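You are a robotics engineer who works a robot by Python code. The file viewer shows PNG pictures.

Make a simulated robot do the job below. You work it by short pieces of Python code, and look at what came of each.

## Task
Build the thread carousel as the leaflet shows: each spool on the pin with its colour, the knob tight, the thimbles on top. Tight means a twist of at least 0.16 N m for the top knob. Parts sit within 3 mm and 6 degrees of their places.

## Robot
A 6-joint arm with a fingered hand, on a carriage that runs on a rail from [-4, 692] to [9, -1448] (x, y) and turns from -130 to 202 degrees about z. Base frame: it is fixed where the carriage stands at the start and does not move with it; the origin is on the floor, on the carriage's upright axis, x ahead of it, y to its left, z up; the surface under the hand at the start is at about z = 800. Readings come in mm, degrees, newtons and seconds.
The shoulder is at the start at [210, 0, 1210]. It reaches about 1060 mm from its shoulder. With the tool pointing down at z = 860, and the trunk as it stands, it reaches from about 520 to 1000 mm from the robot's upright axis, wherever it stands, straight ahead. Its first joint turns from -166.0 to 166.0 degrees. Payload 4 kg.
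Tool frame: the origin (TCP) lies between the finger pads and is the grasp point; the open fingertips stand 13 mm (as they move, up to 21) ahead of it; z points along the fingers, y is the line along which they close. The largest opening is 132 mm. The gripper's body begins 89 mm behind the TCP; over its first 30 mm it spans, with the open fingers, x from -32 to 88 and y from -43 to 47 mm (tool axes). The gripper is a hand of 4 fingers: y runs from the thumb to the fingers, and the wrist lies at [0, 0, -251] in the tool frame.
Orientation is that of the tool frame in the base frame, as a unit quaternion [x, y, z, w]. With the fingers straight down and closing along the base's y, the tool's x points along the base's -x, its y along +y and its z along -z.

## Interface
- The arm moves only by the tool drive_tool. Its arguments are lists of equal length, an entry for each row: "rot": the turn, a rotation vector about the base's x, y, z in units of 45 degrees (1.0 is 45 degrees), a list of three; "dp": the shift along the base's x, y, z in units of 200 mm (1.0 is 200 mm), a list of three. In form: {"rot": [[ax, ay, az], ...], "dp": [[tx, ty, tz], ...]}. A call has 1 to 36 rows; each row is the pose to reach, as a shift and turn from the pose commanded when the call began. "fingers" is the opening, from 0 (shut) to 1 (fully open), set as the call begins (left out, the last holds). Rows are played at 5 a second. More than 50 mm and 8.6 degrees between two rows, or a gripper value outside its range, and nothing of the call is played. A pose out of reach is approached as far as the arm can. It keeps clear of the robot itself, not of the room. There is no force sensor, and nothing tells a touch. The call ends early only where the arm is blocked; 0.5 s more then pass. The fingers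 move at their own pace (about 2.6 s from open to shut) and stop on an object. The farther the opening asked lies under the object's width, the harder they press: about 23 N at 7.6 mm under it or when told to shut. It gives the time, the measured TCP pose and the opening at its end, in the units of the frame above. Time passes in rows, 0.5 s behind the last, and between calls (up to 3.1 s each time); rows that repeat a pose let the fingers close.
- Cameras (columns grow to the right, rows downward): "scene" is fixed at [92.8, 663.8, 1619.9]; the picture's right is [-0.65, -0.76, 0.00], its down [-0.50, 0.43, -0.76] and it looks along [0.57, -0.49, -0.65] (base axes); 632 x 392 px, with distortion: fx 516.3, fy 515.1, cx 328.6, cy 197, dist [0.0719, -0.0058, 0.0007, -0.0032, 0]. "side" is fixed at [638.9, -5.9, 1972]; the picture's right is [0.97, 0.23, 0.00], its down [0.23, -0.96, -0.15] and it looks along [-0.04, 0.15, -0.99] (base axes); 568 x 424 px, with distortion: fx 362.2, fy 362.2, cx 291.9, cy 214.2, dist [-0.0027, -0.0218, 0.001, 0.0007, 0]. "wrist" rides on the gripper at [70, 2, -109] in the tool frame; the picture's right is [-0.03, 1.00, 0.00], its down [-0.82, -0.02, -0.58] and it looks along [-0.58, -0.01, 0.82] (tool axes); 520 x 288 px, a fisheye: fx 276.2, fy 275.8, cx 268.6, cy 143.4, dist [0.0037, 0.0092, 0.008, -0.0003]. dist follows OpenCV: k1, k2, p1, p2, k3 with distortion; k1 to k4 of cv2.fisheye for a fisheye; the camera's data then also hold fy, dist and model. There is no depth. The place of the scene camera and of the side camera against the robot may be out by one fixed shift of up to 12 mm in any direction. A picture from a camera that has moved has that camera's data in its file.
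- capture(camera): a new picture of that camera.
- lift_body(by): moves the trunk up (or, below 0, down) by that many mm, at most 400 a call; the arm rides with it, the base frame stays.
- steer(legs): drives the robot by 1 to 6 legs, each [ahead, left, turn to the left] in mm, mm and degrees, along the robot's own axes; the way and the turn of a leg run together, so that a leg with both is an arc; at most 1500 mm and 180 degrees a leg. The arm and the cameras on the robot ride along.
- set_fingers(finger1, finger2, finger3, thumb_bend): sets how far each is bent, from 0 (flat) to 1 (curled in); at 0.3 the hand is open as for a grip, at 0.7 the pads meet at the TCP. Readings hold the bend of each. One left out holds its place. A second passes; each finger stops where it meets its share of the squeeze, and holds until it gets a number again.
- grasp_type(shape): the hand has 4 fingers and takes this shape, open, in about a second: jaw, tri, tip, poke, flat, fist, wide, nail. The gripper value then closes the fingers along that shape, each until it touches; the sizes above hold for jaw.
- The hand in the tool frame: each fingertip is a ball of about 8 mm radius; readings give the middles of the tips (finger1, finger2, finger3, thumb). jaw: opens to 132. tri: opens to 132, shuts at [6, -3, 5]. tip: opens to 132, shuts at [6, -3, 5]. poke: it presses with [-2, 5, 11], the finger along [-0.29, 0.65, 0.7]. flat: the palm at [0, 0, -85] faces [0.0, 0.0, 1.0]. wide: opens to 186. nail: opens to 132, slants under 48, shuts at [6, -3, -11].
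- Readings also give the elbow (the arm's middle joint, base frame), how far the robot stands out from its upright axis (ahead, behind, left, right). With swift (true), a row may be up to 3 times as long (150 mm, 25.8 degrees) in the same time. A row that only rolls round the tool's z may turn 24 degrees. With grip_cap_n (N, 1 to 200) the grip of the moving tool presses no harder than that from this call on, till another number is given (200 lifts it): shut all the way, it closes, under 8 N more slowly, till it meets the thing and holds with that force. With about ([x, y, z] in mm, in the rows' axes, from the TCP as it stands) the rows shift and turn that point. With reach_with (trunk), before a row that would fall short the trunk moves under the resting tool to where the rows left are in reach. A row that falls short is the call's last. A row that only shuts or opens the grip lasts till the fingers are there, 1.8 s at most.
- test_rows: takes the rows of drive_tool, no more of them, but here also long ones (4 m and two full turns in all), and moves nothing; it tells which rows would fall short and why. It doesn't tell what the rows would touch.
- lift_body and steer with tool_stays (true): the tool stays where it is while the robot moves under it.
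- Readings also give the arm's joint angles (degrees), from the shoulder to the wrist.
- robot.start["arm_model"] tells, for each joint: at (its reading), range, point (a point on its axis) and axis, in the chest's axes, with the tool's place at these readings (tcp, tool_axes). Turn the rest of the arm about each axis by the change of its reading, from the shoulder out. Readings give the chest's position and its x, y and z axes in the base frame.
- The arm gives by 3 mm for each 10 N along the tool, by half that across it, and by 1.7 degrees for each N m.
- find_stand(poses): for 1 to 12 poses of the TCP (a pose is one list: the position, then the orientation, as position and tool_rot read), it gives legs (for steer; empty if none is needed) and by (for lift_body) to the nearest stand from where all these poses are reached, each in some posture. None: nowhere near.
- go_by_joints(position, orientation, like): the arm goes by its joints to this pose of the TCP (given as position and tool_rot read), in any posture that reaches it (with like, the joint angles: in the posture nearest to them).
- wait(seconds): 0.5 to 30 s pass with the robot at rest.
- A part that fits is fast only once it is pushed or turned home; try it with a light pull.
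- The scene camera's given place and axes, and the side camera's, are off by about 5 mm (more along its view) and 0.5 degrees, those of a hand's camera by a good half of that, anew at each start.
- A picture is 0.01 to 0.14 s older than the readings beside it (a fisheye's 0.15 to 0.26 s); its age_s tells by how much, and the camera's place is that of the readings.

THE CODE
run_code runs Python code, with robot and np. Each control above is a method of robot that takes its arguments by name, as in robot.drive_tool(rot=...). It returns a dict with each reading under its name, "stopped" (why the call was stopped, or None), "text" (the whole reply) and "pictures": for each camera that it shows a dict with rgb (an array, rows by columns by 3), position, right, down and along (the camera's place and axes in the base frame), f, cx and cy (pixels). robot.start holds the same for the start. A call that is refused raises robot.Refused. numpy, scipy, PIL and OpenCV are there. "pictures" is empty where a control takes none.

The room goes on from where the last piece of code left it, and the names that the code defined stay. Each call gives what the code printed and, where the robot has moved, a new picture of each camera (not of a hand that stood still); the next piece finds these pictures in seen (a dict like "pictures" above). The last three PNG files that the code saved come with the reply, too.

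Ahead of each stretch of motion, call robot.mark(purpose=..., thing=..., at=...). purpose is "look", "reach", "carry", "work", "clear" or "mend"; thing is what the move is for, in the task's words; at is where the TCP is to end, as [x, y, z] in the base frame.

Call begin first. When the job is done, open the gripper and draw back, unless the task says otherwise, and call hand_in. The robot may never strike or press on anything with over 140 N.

Request:
begin()

```text
The code runs in /workdir/runs/start0.
time_s: 0.0
position: [598.0, 92.0, 1103.0]
tool_rot: [0.0, 1.0, 0.0, 0.0]
finger_gap: 131.9
shape: jaw
bend: [0.3, 0.3, 0.3, 0.3]
fingertips: [[17.7, 74.0, 4.9], [-18.0, 74.0, 5.1], [-17.7, -73.5, 5.1], [18.0, -74.5, 5.4]]
joint angles: [-13.3, 11.8, 0.0, 128.3, 0.0, 39.9, -76.7]
elbow: [334.1, 29.8, 1618.2]
trunk travel left (down, up): [-525.0, 103.0]
robot x, y, heading: [1.0, 1.5, 0.0]
stands out: [655.0, 300.0, 923.0, 1679.0]
chest position: [210.9, -0.6, 1211.2]
chest axes: [[1.0, 0.0, 0.0], [0.0, 1.0, 0.0], [0.0, 0.0, 1.0]]
at 0 s; pictures: scene, wrist, side
```

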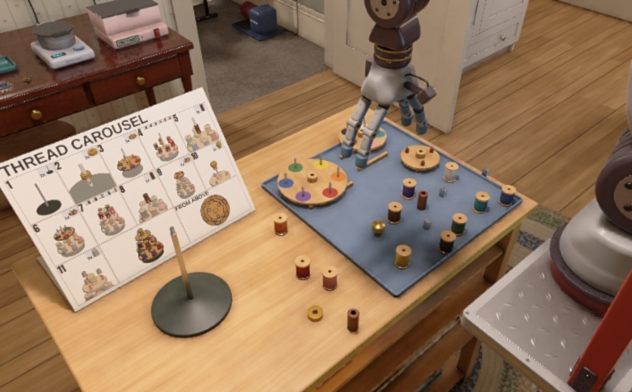

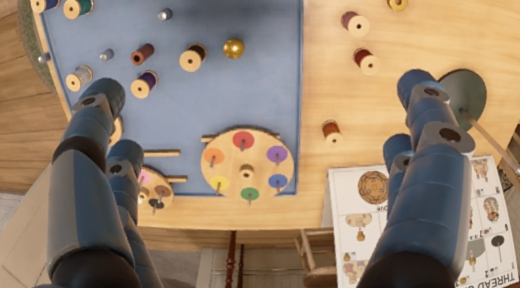

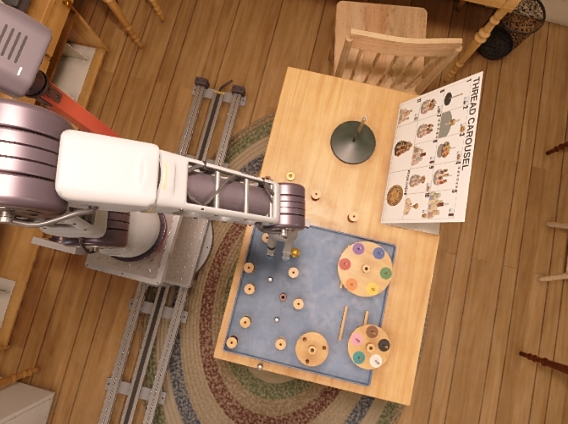

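```python
import numpy as np, cv2, os
from PIL import Image
print(robot.start.keys())
for k,v in robot.start.items():
    if k!='pictures': print(k, v)
P=robot.start['pictures']
for k,v in P.items():
    print(k,{a:b for a,b in v.items() if a!='rgb'}, v['rgb'].shape)
def up(img,box,s,name):
    x0,y0,x1,y1=box
    Image.fromarray(img).crop(box).resize(((x1-x0)*s,(y1-y0)*s),Image.LANCZOS).save(name)
up(P['scene']['rgb'],(0,80,270,320),5,'a.png')
up(P['side']['rgb'],(370,60,500,240),7,'b.png')
up(P['scene']['rgb'],(250,100,540,345),5,'c.png')
```

```text
dict_keys(['stopped', 'text', 'time_s', 'position', 'tool_rot', 'finger_gap', 'shape', 'bend', 'fingertips', 'joint angles', 'elbow', 'trunk travel left (down, up)', 'robot x, y, heading', 'stands out', 'chest position', 'chest axes', 'pictures', 'arm_model'])
stopped None
text time_s: 0.0
position: [598.0, 92.0, 1103.0]
tool_rot: [0.0, 1.0, 0.0, 0.0]
finger_gap: 131.9
shape: jaw
bend: [0.3, 0.3, 0.3, 0.3]
fingertips: [[17.7, 74.0, 4.9], [-18.0, 74.0, 5.1], [-17.7, -73.5, 5.1], [18.0, -74.5, 5.4]]
joint angles: [-13.3, 11.8, 0.0, 128.3, 0.0, 39.9, -76.7]
elbow: [334.1, 29.8, 1618.2]
trunk travel left (down, up): [-525.0, 103.0]
robot x, y, heading: [1.0, 1.5, 0.0]
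stands out: [655.0, 300.0, 923.0, 1679.0]
chest position: [210.9, -0.6, 1211.2]
chest axes: [[1.0, 0.0, 0.0], [0.0, 1.0, 0.0], [0.0, 0.0, 1.0]]
time_s 0.0
position [598.0, 92.0, 1103.0]
tool_rot [0.0, 1.0, 0.0, 0.0]
finger_gap 131.9
shape jaw
bend [0.3, 0.3, 0.3, 0.3]
fingertips [[17.7, 74.0, 4.9], [-18.0, 74.0, 5.1], [-17.7, -73.5, 5.1], [18.0, -74.5, 5.4]]
joint angles [-13.3, 11.8, 0.0, 128.3, 0.0, 39.9, -76.7]
elbow [334.1, 29.8, 1618.2]
trunk travel left (down, up) [-525.0, 103.0]
robot x, y, heading [1.0, 1.5, 0.0]
stands out [655.0, 300.0, 923.0, 1679.0]
chest position [210.9, -0.6, 1211.2]
chest axes [[1.0, 0.0, 0.0], [0.0, 1.0, 0.0], [0.0, 0.0, 1.0]]
arm_model {'at': [-13.28, 11.8, 0.0, 128.3, -0.01, 39.89, -76.72], 'range': [[-164.0, 164.0], [-84.0, 118.0], [0.0, 0.0], [2.0, 147.0], [-164.0, 164.0], [-115.0, 115.0], [-172.0, 172.0]], 'point': [[0.0, 0.0, -162.5], [0.0, 0.0, 0.0], [25.3, 6.0, 124.5], [122.6, 28.9, 406.8], [227.6, 53.7, 340.2], [387.2, 91.4, 144.0], [387.2, 91.4, 74.0]], 'axis': [[0.0, 0.0, -1.0], [-0.2297, 0.9733, 0.0], [0.0, 0.0, 0.0], [-0.2297, 0.9733, 0.0], [0.6242, 0.1473, -0.7672], [-0.2298, 0.9732, -0.0001], [0.0001, -0.0001, -1.0]], 'slides': [False, False, False, False, False, False, False], 'tcp': [387.2, 91.4, -107.3], 'tool_axes': [[-1.0, -0.0001, -0.0001], [-0.0001, 1.0, -0.0001], [0.0001, -0.0001, -1.0]]}
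scene {'position': array([  92.8,  663.8, 1619.9]), 'right': array([-0.6523, -0.758 ,  0.    ]), 'down': array([-0.4961,  0.4269, -0.7561]), 'along': array([ 0.5731, -0.4932, -0.6544]), 'f': 516.3, 'cx': 328.6, 'cy': 197.0, 'fy': 515.1, 'dist': array([ 0.0719, -0.0058,  0.0007, -0.0032,  0.    ]), 'model': 'radial', 'age_s': 0.116} (392, 632, 3)
wrist {'position': array([ 528.8,   92.2, 1212. ]), 'right': array([ 2.380e-02,  9.997e-01, -6.000e-04]), 'down': array([ 0.8158, -0.0192,  0.5779]), 'along': array([ 0.5778, -0.0142, -0.8161]), 'f': 276.2, 'cx': 268.6, 'cy': 143.4, 'fy': 275.8, 'dist': array([ 0.0037,  0.0092,  0.008 , -0.0003]), 'model': 'fisheye', 'age_s': 0.192} (288, 520, 3)
side {'position': array([ 638.9,   -5.9, 1972. ]), 'right': array([0.9721, 0.2346, 0.    ]), 'down': array([ 0.232 , -0.9611, -0.1498]), 'along': array([-0.0351,  0.1456, -0.9887]), 'f': 362.2, 'cx': 291.9, 'cy': 214.2, 'fy': 362.2, 'dist': array([-0.0027, -0.0218,  0.001 ,  0.0007,  0.    ]), 'model': 'radial', 'age_s': 0.093} (424, 568, 3)
at 0 s; pictures: a.png, b.png, c.png
```

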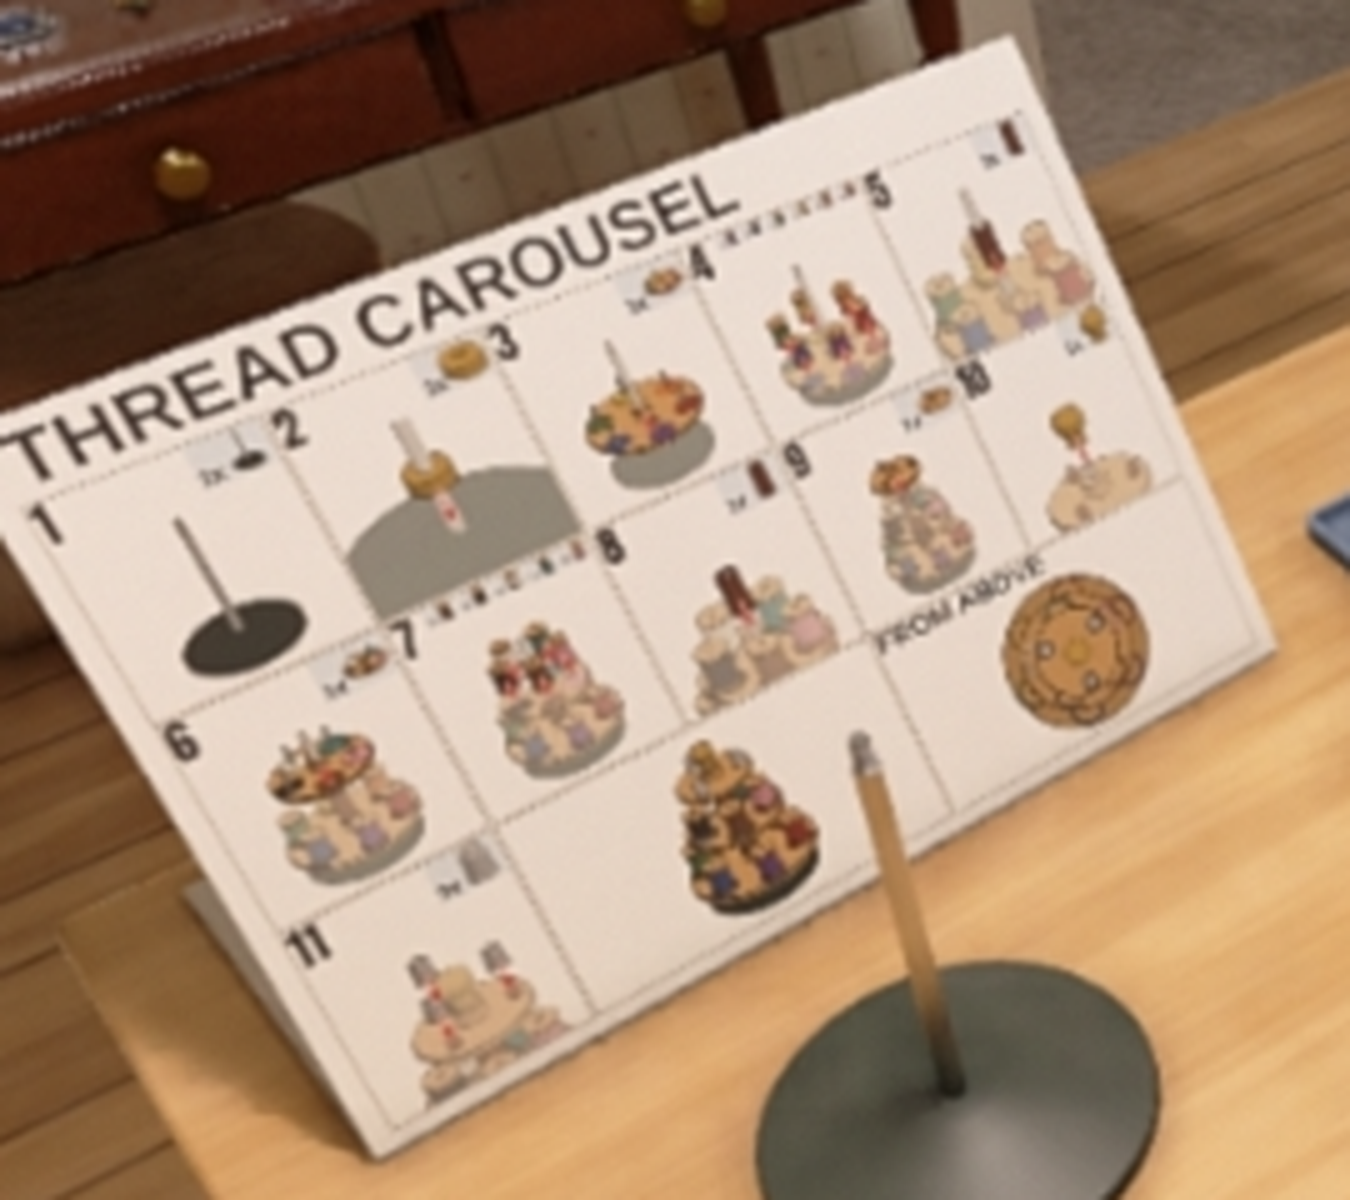

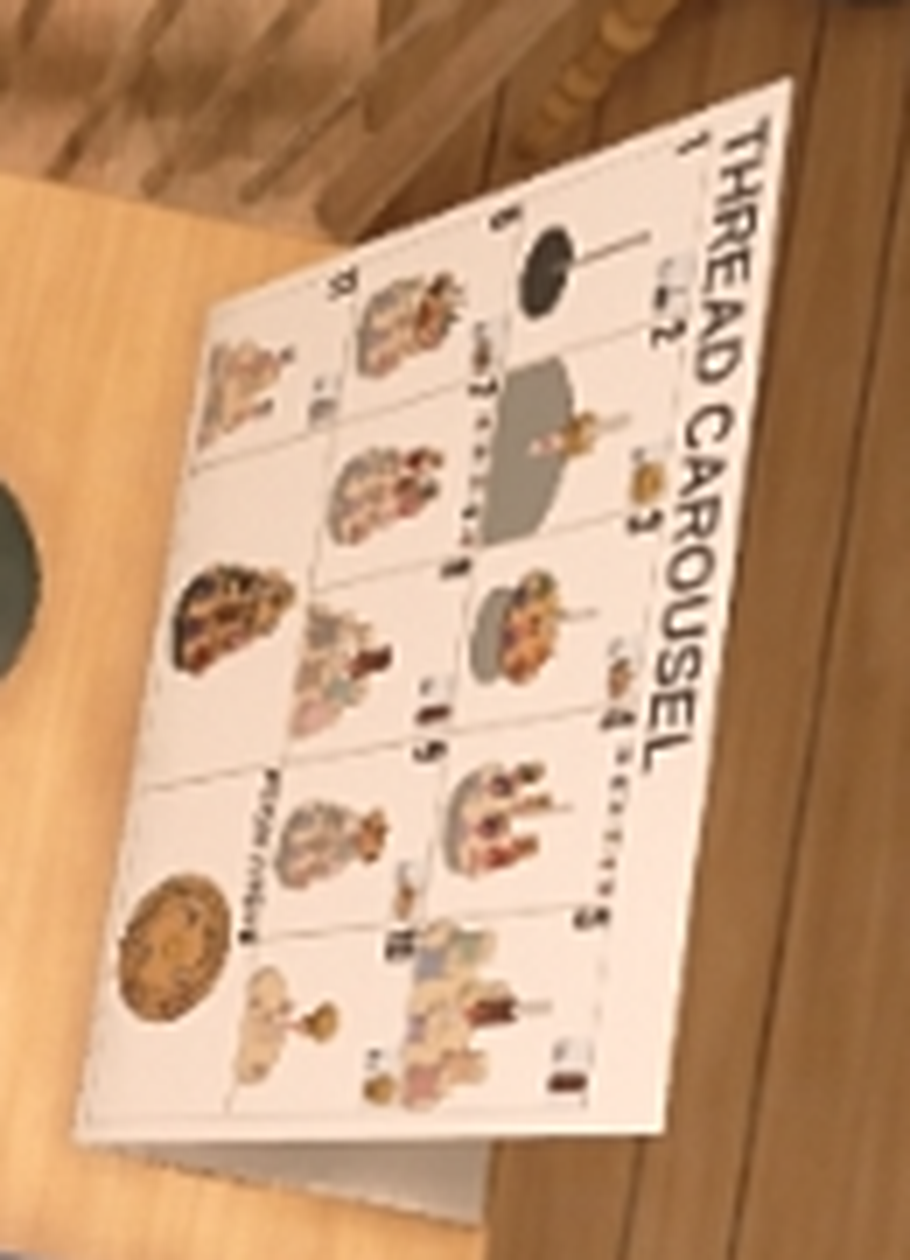

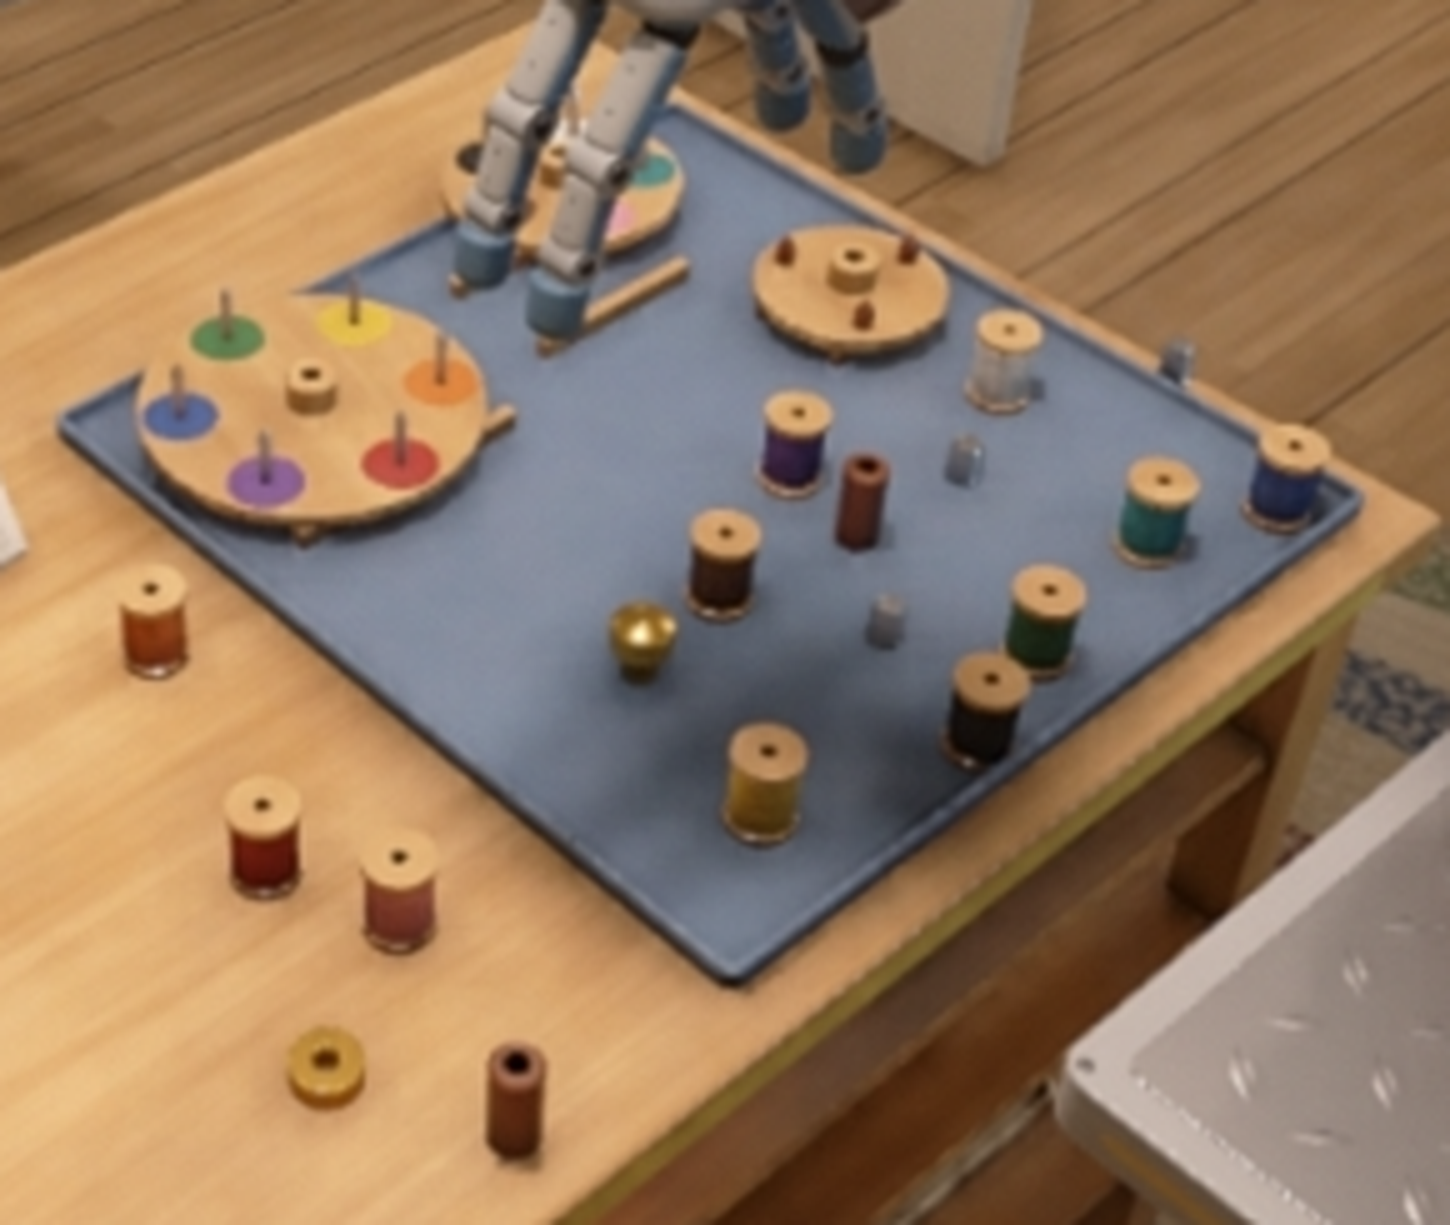

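```python
import time
def cap(cam,n=1):
    ims=[];
    for i in range(n):
        r=robot.capture(camera=cam); p=r['pictures'][cam]; ims.append(p['rgb'].astype(float))
    p=dict(p); p['rgb']=np.clip(np.mean(ims,0)+.5,0,255).astype(np.uint8); p['std']=np.std(ims,0).mean()
    return p
t=time.time()
S0={c:cap(c,6) for c in ['scene','side','wrist']}
print(time.time()-t,[S0[c]['std'] for c in S0])
r=robot.capture(camera='wrist'); print(r['text'])
def upg(img,box,s,name,grid=10):
    x0,y0,x1,y1=box
    im=cv2.resize(img[y0:y1,x0:x1],None,fx=s,fy=s,interpolation=cv2.INTER_CUBIC)
    im=im.copy()
    if grid:
        for x in range((x0//grid+1)*grid,x1,grid):
            X=int((x-x0+.5)*s); cv2.line(im,(X,0),(X,8),(255,255,255),1)
            if x%(2*grid)==0: cv2.putText(im,str(x),(X-12,22),0,0.4,(255,255,255),1)
        for y in range((y0//grid+1)*grid,y1,grid):
            Y=int((y-y0+.5)*s); cv2.line(im,(0,Y),(8,Y),(255,255,255),1)
            if y%(2*grid)==0: cv2.putText(im,str(y),(10,Y+4),0,0.4,(255,255,255),1)
    Image.fromarray(im).save(name)
upg(S0['side']['rgb'],(205,205,415,410),7,'a.png')
upg(S0['wrist']['rgb'],(0,0,520,288),3,'b.png')
upg(S0['side']['rgb'],(260,100,400,240),8,'c.png')
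```

```text
15.50337028503418 [np.float64(0.6636761363991754), np.float64(0.6663129734181178), np.float64(5.685350776968045)]
taken
at 0 s; pictures: a.png, b.png, c.png
```

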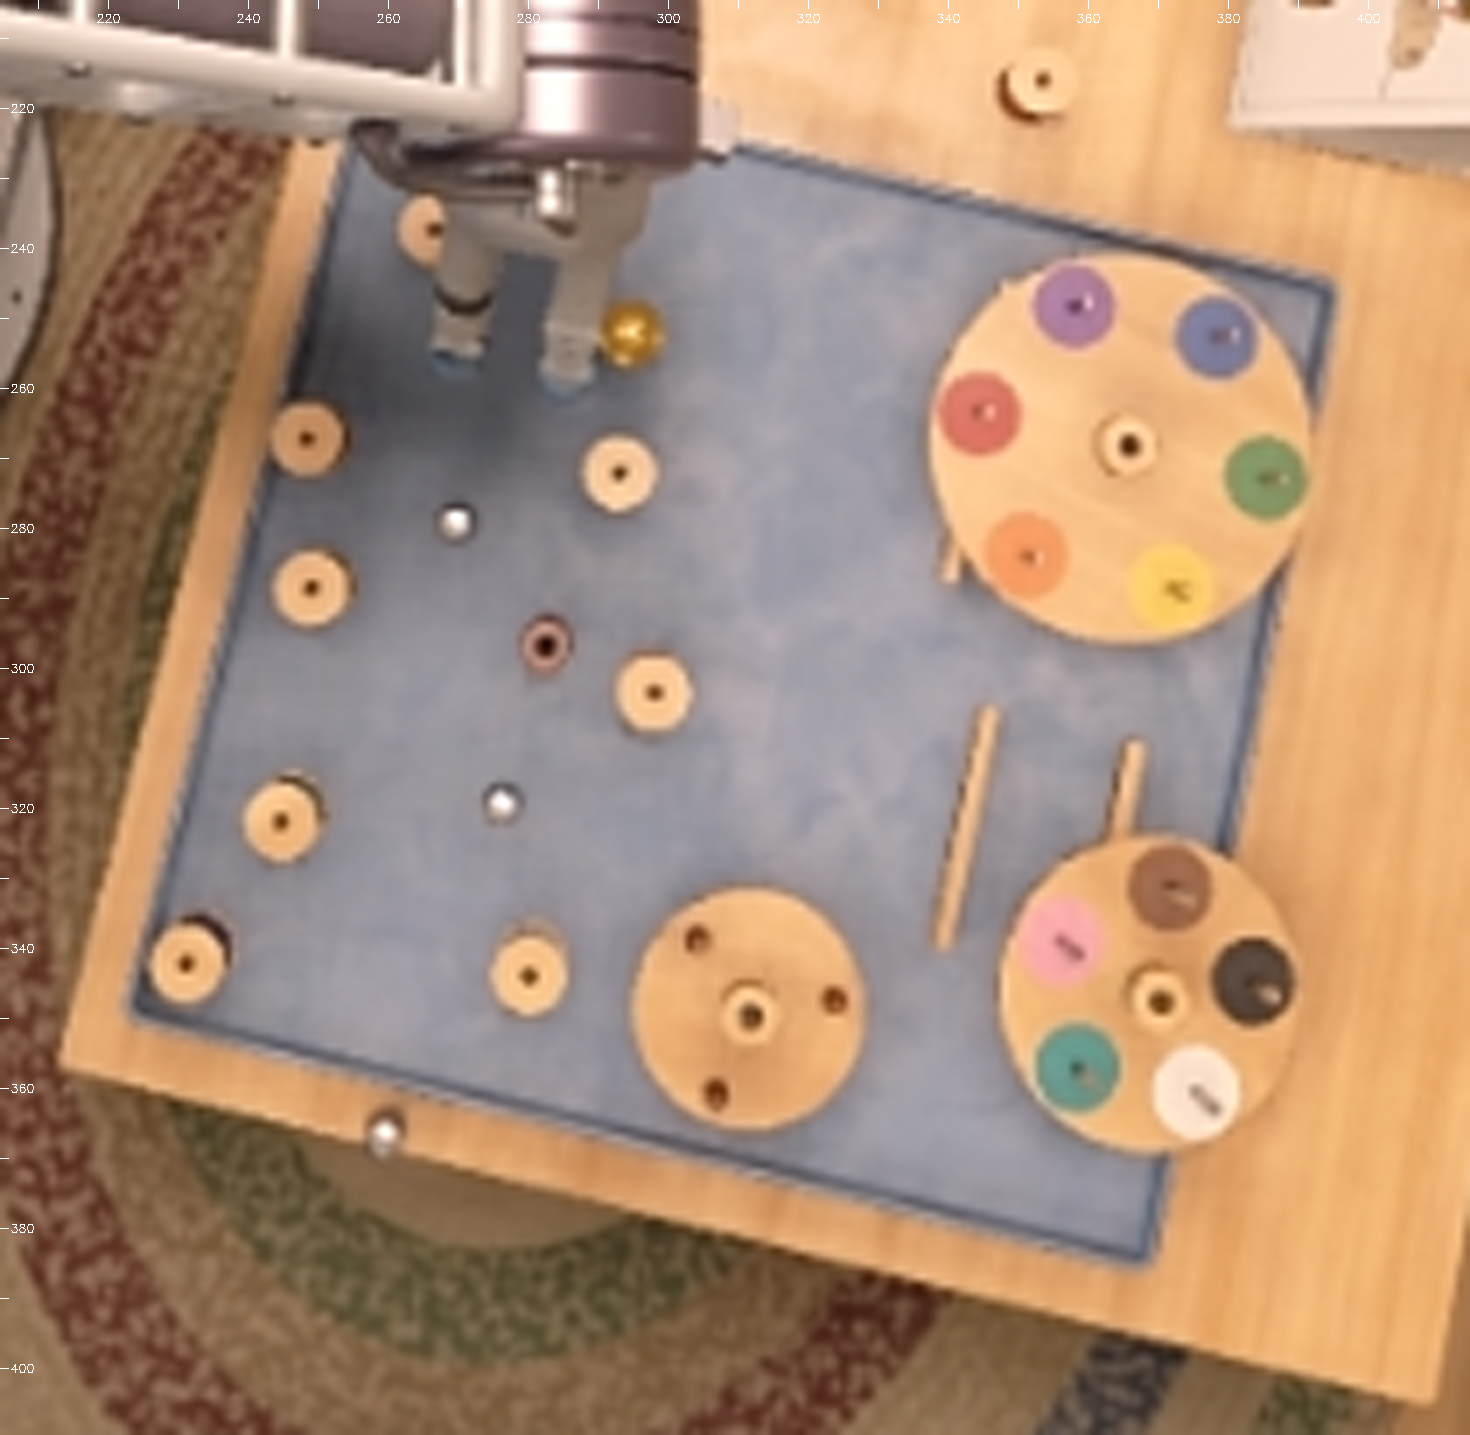

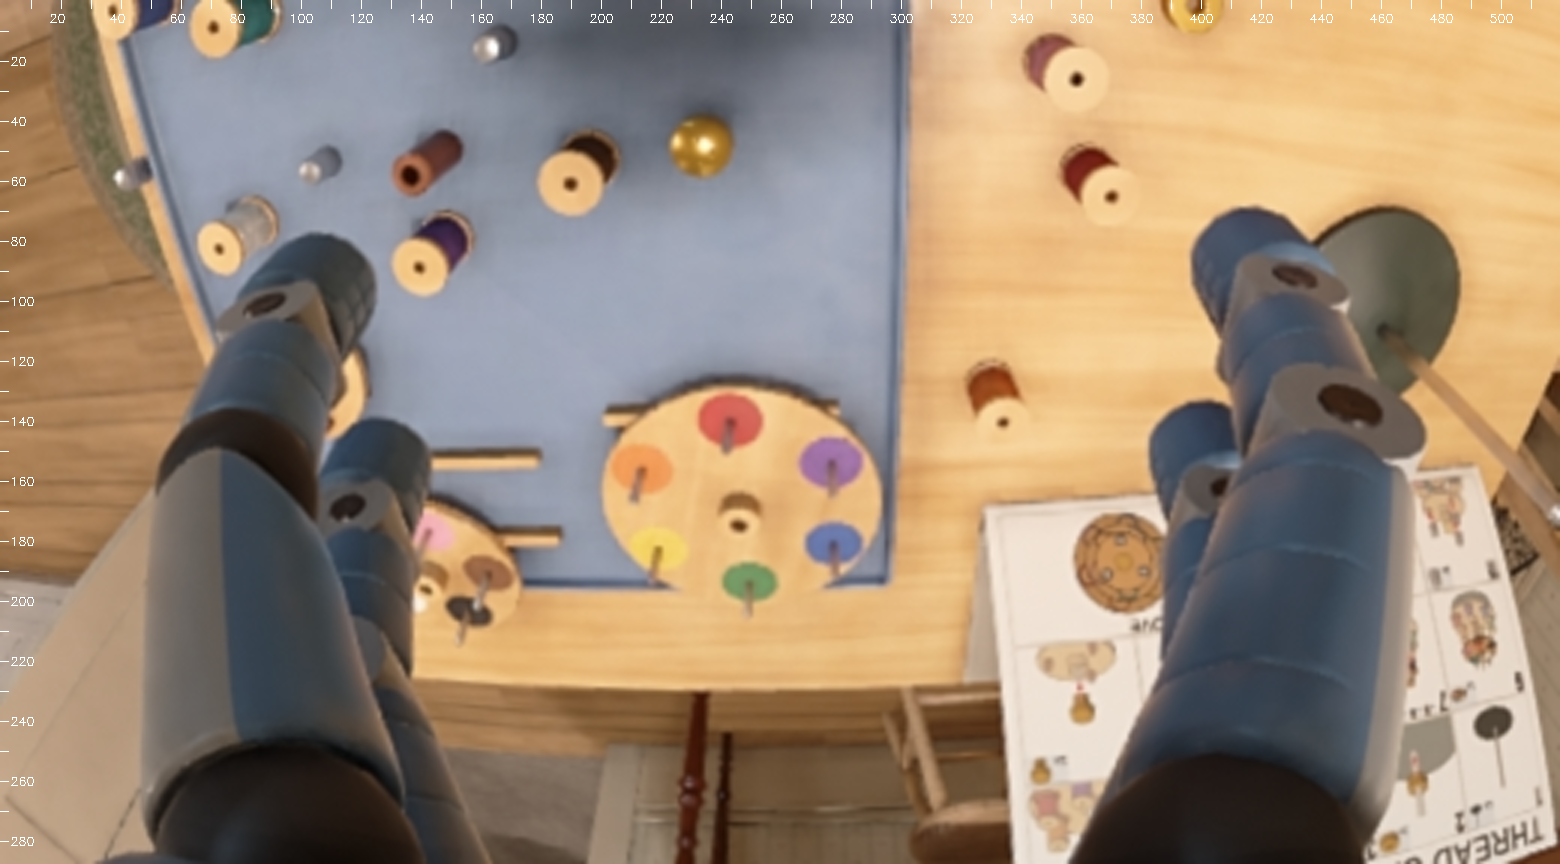

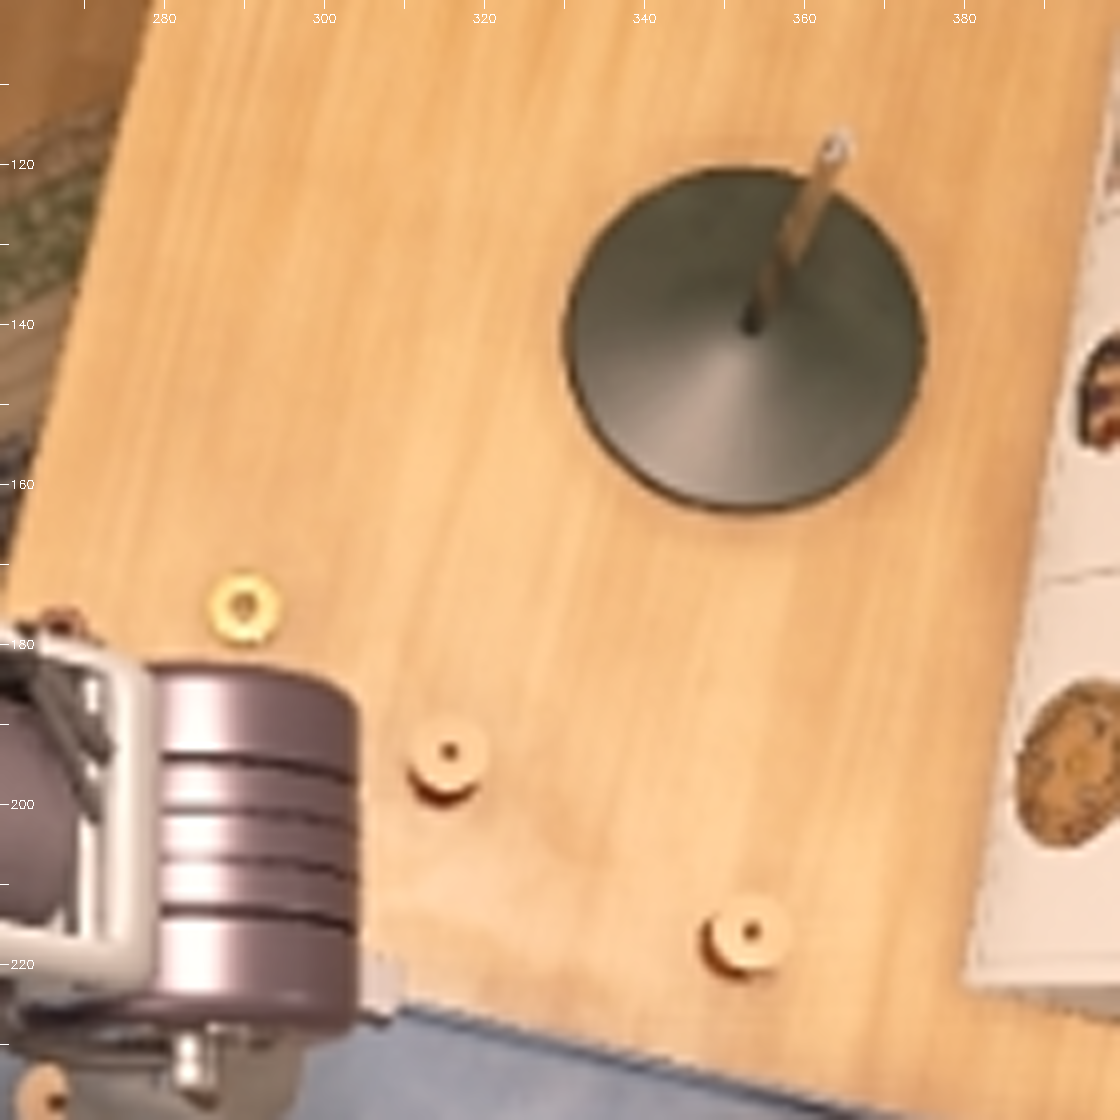

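```python
from scipy.spatial.transform import Rotation as Rot
from scipy.optimize import least_squares
from scipy import ndimage as ndi
np.set_printoptions(precision=2,suppress=True,linewidth=160)
def camR(c):
    R=np.array([c['right'],c['down'],c['along']],float)
    U,_,Vt=np.linalg.svd(R); return U@Vt
def proj(c,X):
    X=np.atleast_2d(np.asarray(X,float)); q=(X-c['position'])@camR(c).T
    x=q[:,0]/q[:,2]; y=q[:,1]/q[:,2]; d=c['dist']
    if c['model']=='fisheye':
        r=np.hypot(q[:,0],q[:,1])+1e-12; th=np.arctan2(r,q[:,2])
        td=th*(1+d[0]*th**2+d[1]*th**4+d[2]*th**6+d[3]*th**8)
        xd=q[:,0]/r*td; yd=q[:,1]/r*td
    else:
        r2=x*x+y*y; k=1+d[0]*r2+d[1]*r2**2+d[4]*r2**3
        xd=x*k+2*d[2]*x*y+d[3]*(r2+2*x*x); yd=y*k+d[2]*(r2+2*y*y)+2*d[3]*x*y
    return np.c_[c['f']*xd+c['cx'],c['fy']*yd+c['cy']]
def ray(c,uv):
    uv=np.atleast_2d(np.asarray(uv,float)); K=np.array([[c['f'],0,c['cx']],[0,c['fy'],c['cy']],[0,0,1]])
    if c['model']=='fisheye':
        xd=(uv[:,0]-c['cx'])/c['f']; yd=(uv[:,1]-c['cy'])/c['fy']; td=np.hypot(xd,yd)+1e-12; th=td.copy(); d=c['dist']
        for _ in range(20): th=td/(1+d[0]*th**2+d[1]*th**4+d[2]*th**6+d[3]*th**8)
        v=np.c_[xd/td*np.sin(th),yd/td*np.sin(th),np.cos(th)]
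    else:
        n=cv2.undistortPoints(uv.reshape(-1,1,2),K,np.array(c['dist'])).reshape(-1,2); v=np.c_[n,np.ones(len(n))]
    v=v@camR(c); return v/np.linalg.norm(v,axis=1)[:,None]
def atz(c,uv,z):
    v=ray(c,uv); t=(z-c['position'][2])/v[:,2]; return np.squeeze(c['position']+v*t[:,None])
def tri(obs):
    A=np.zeros((3,3));b=np.zeros(3)
    for c,uv in obs:
        v=ray(c,uv)[0]; M=np.eye(3)-np.outer(v,v); A+=M; b+=M@c['position']
    X=np.linalg.solve(A,b)
    f=lambda X: np.concatenate([proj(c,X)[0]-np.asarray(uv) for c,uv in obs])
    s=least_squares(f,X); return s.x,s.fun
def dark(img,uv,r=2.5,sign=1):
    g=img.astype(float).mean(2)*sign; u,v=uv
    gs=ndi.gaussian_filter(g,0.8); iu,iv=int(round(u)),int(round(v)); w=2
    sub=gs[iv-w:iv+w+1,iu-w:iu+w+1]; a,b=np.unravel_index(sub.argmin(),sub.shape); u,v=iu-w+b,iv-w+a
    yy,xx=np.mgrid[:g.shape[0],:g.shape[1]]
    for _ in range(5):
        d=np.hypot(xx-u,yy-v); ring=(d>r)&(d<r+1.2); m=d<=r
        bg=np.median(g[ring]); w_=np.clip(bg-g[m]-0.12*(bg-g[m].min()),0,None); u=(xx[m]*w_).sum()/w_.sum(); v=(yy[m]*w_).sum()/w_.sum()
    return np.array([u,v])
sc=lambda x,y:(250+(x+.5)/5-.5,100+(y+.5)/5-.5)
sd=lambda x,y:(205+(x+.5)/7-.5,205+(y+.5)/7-.5)
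wr=lambda x,y:((x+.5)/3-.5,(y+.5)/3-.5)
sd2=lambda x,y:(260+(x+.5)/8-.5,100+(y+.5)/8-.5)
O={'orange':dict(scene=sc(150,588),side=sd(1042,79),wrist=wr(1003,422)),
'red':dict(scene=sc(262,803),side=sd2(449,751),wrist=wr(1111,196)),
'pink':dict(scene=sc(399,857),wrist=wr(1077,79)),
'washer':dict(scene=sc(325,1059),side=sd2(244,606)),
'spA':dict(scene=sc(517,1062)),
'yellow':dict(scene=sc(768,750),side=sd(434,230)),
'black':dict(scene=sc(991,678),side=sd(307,438)),
'green':dict(scene=sc(1049,590),side=sd(311,587)),
'teal':dict(scene=sc(1163,480),side=sd(281,821),wrist=wr(213,27)),
'blue':dict(scene=sc(1295,445),side=sd(186,963),wrist=wr(113,12)),
'brown':dict(scene=sc(725,533),side=sd(619,472),wrist=wr(571,183)),
'purple':dict(scene=sc(798,412),side=sd(655,692),wrist=wr(419,267)),
'white':dict(scene=sc(1009,329),side=sd(529,975),wrist=wr(219,248)),
'spB':dict(scene=sc(868,465),side=sd(546,645),wrist=wr(410,175)),
'T1':dict(scene=sc(311,374),side=sd(1129,445),wrist=wr(739,525)),
'T3':dict(scene=sc(854,257),side=sd(751,1015)),
'T2':dict(side=sd(1160,1001)),
}
for k,o in O.items():
    for c in o: o[c]=dark(S0[c]['rgb'],o[c],2.3 if c!='wrist' else 3.2)
    if len(o)>1:
        X,e=tri([(S0[c],o[c]) for c in o]); print(k,X,e)
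```

```text
orange [793.89 198.69 834.72] [1.65 1.07 1.05 1.3  1.26 0.75]
red [659.45 241.41 835.07] [2.19 1.54 0.53 1.15 1.19 1.55]
pink [601.85 216.49 835.05] [2.77 1.48 0.88 2.05]
washer [563.47 291.55 813.72] [ 0.5   0.09  0.78 -0.43]
yellow [543.55  72.94 847.86] [ 0.67  0.07  0.94 -0.43]
black [511.15 -29.3  847.56] [ 0.96  0.06  1.32 -0.54]
green [529.28 -90.94 848.03] [ 0.99  0.05  1.32 -0.52]
teal [ 538.08 -189.59  855.8 ] [ 3.31 -1.76 -0.02 -0.31  2.45  0.82]
blue [ 514.04 -253.81  856.5 ] [ 3.05 -1.86  0.11 -0.71  2.28  0.74]
brown [645.43 -18.49 845.05] [ 3.6  -0.01 -0.01  1.54  2.48  1.24]
purple [ 680.89 -104.76  849.01] [ 3.55 -0.64 -0.31  1.11  2.78  1.03]
white [ 655.45 -227.15  853.31] [ 3.38 -1.11 -0.31 -0.13  2.55  1.01]
spB [630.51 -95.64 853.94] [ 3.77 -0.8  -0.29  0.85  2.7   1.14]
T1 [865.13  46.18 836.51] [2.3  0.4  0.93 1.72 2.11 0.41]
T3 [ 755.8  -220.95  842.32] [ 1.13  0.11  1.22 -0.55]
at 0 s; pictures: none, as the robot has not moved
```

```python
def adj(c,p):
    c=dict(c); R=camR(c)@Rot.from_rotvec(np.radians(p[3:6])).as_matrix().T
    c['position']=np.asarray(c['position'])+p[:3]; c['right'],c['down'],c['along']=R; return c
names=[k for k in O if len(O[k])>1]
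X0=np.array([tri([(S0[c],O[k][c]) for c in O[k]])[0] for k in names])
tray=['yellow','black','green','teal','blue','brown','purple','white']; tab=['orange','red','pink']
def res(p):
    cs={'scene':adj(S0['scene'],p[0:6]+np.r_[p[18:21],0,0,0]),'side':adj(S0['side'],p[6:12]+np.r_[p[18:21],0,0,0]),'wrist':adj(S0['wrist'],p[12:18])}
    X=p[23:].reshape(-1,3); r=[]
    for k,x in zip(names,X):
        for c in O[k]: r+=list((proj(cs[c],x)[0]-O[k][c])/0.15)
        if k in tray: r.append((x[2]-p[21])/0.2)
        if k in tab: r.append((x[2]-p[22])/0.2)
    r+=list(p[0:3]/4)+list(p[3:6]/.4)+list(p[6:9]/4)+list(p[9:12]/.4)+list(p[12:15]/2)+list(p[15:18]/.25)+list(p[18:21]/6)
    return np.array(r)
s=least_squares(res,np.r_[np.zeros(21),845,840,X0.ravel()])
p=s.x; print(s.cost,p[:23].reshape(-1)); 
for k,x in zip(names,p[23:].reshape(-1,3)): print(k,x)
print(np.round(s.fun,1))
C={'scene':adj(S0['scene'],p[0:6]+np.r_[p[18:21],0,0,0]),'side':adj(S0['side'],p[6:12]+np.r_[p[18:21],0,0,0]),'wrist':adj(S0['wrist'],p[12:18])}
upg(S0['scene']['rgb'],(140,215,250,345),10,'a.png')
upg(S0['scene']['rgb'],(270,240,380,345),12,'b.png')
upg(S0['scene']['rgb'],(365,130,500,275),10,'c.png')
```

```text
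5.560922953435559 [ -1.03  -0.64   3.05   0.01   0.19  -0.21  -0.18  -1.29  -1.94   0.    -0.03   0.07   0.3    0.48  -0.28   0.15   0.04   0.    -2.74  -4.34   2.51 848.47
 843.06]
orange [786.26 195.31 843.09]
red [654.4  237.59 843.04]
pink [597.52 213.84 843.04]
washer [558.61 283.93 813.85]
yellow [538.17  64.98 848.46]
black [505.41 -37.28 848.43]
green [523.59 -99.15 848.48]
teal [ 536.01 -197.43  848.51]
blue [ 511.45 -263.52  848.49]
brown [642.04 -19.24 848.45]
purple [ 678.67 -107.36  848.49]
white [ 654.4  -233.85  848.46]
spB [628.55 -98.58 852.44]
T1 [857.6   44.89 843.16]
T3 [ 750.43 -228.81  843.18]
[-0.3  0.1  0.2 -0.2 -0.4 -0.2  0.2  0.4 -0.   0.4 -0.1  0.2  0.  -0.1  0.3 -0.1  0.2  0.1 -0.1 -0.  -0.  -0.1  0.  -0.7 -0.2 -1.1  0.3 -0.1  0.4 -0.4  0.3
 -0.6 -0.2  0.   0.1  0.1  0.1  0.1  0.2  0.5  0.9  0.3 -0.1 -0.2  0.2  0.4 -0.1  0.3  0.1  0.3 -0.1  0.1 -0.2 -0.1  0.1 -0.6 -0.4 -0.1 -0.1 -0.3 -0.1 -0.7
  0.7  0.4 -0.   0.1  0.2  0.  -0.1 -0.2 -0.   0.2 -0.1  0.1  0.3  0.1 -0.4 -0.2  0.2 -0.1 -0.  -0.3  0.4  0.2  0.  -0.3 -0.  -0.3  0.1 -0.3 -0.2  0.8  0.
  0.5 -0.5 -0.  -0.3 -0.5  0.  -0.1  0.2  0.2  0.2 -0.1  0.6  0.2  0.  -0.5 -0.7  0.4]
at 0 s; pictures: a.png, b.png, c.png
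```

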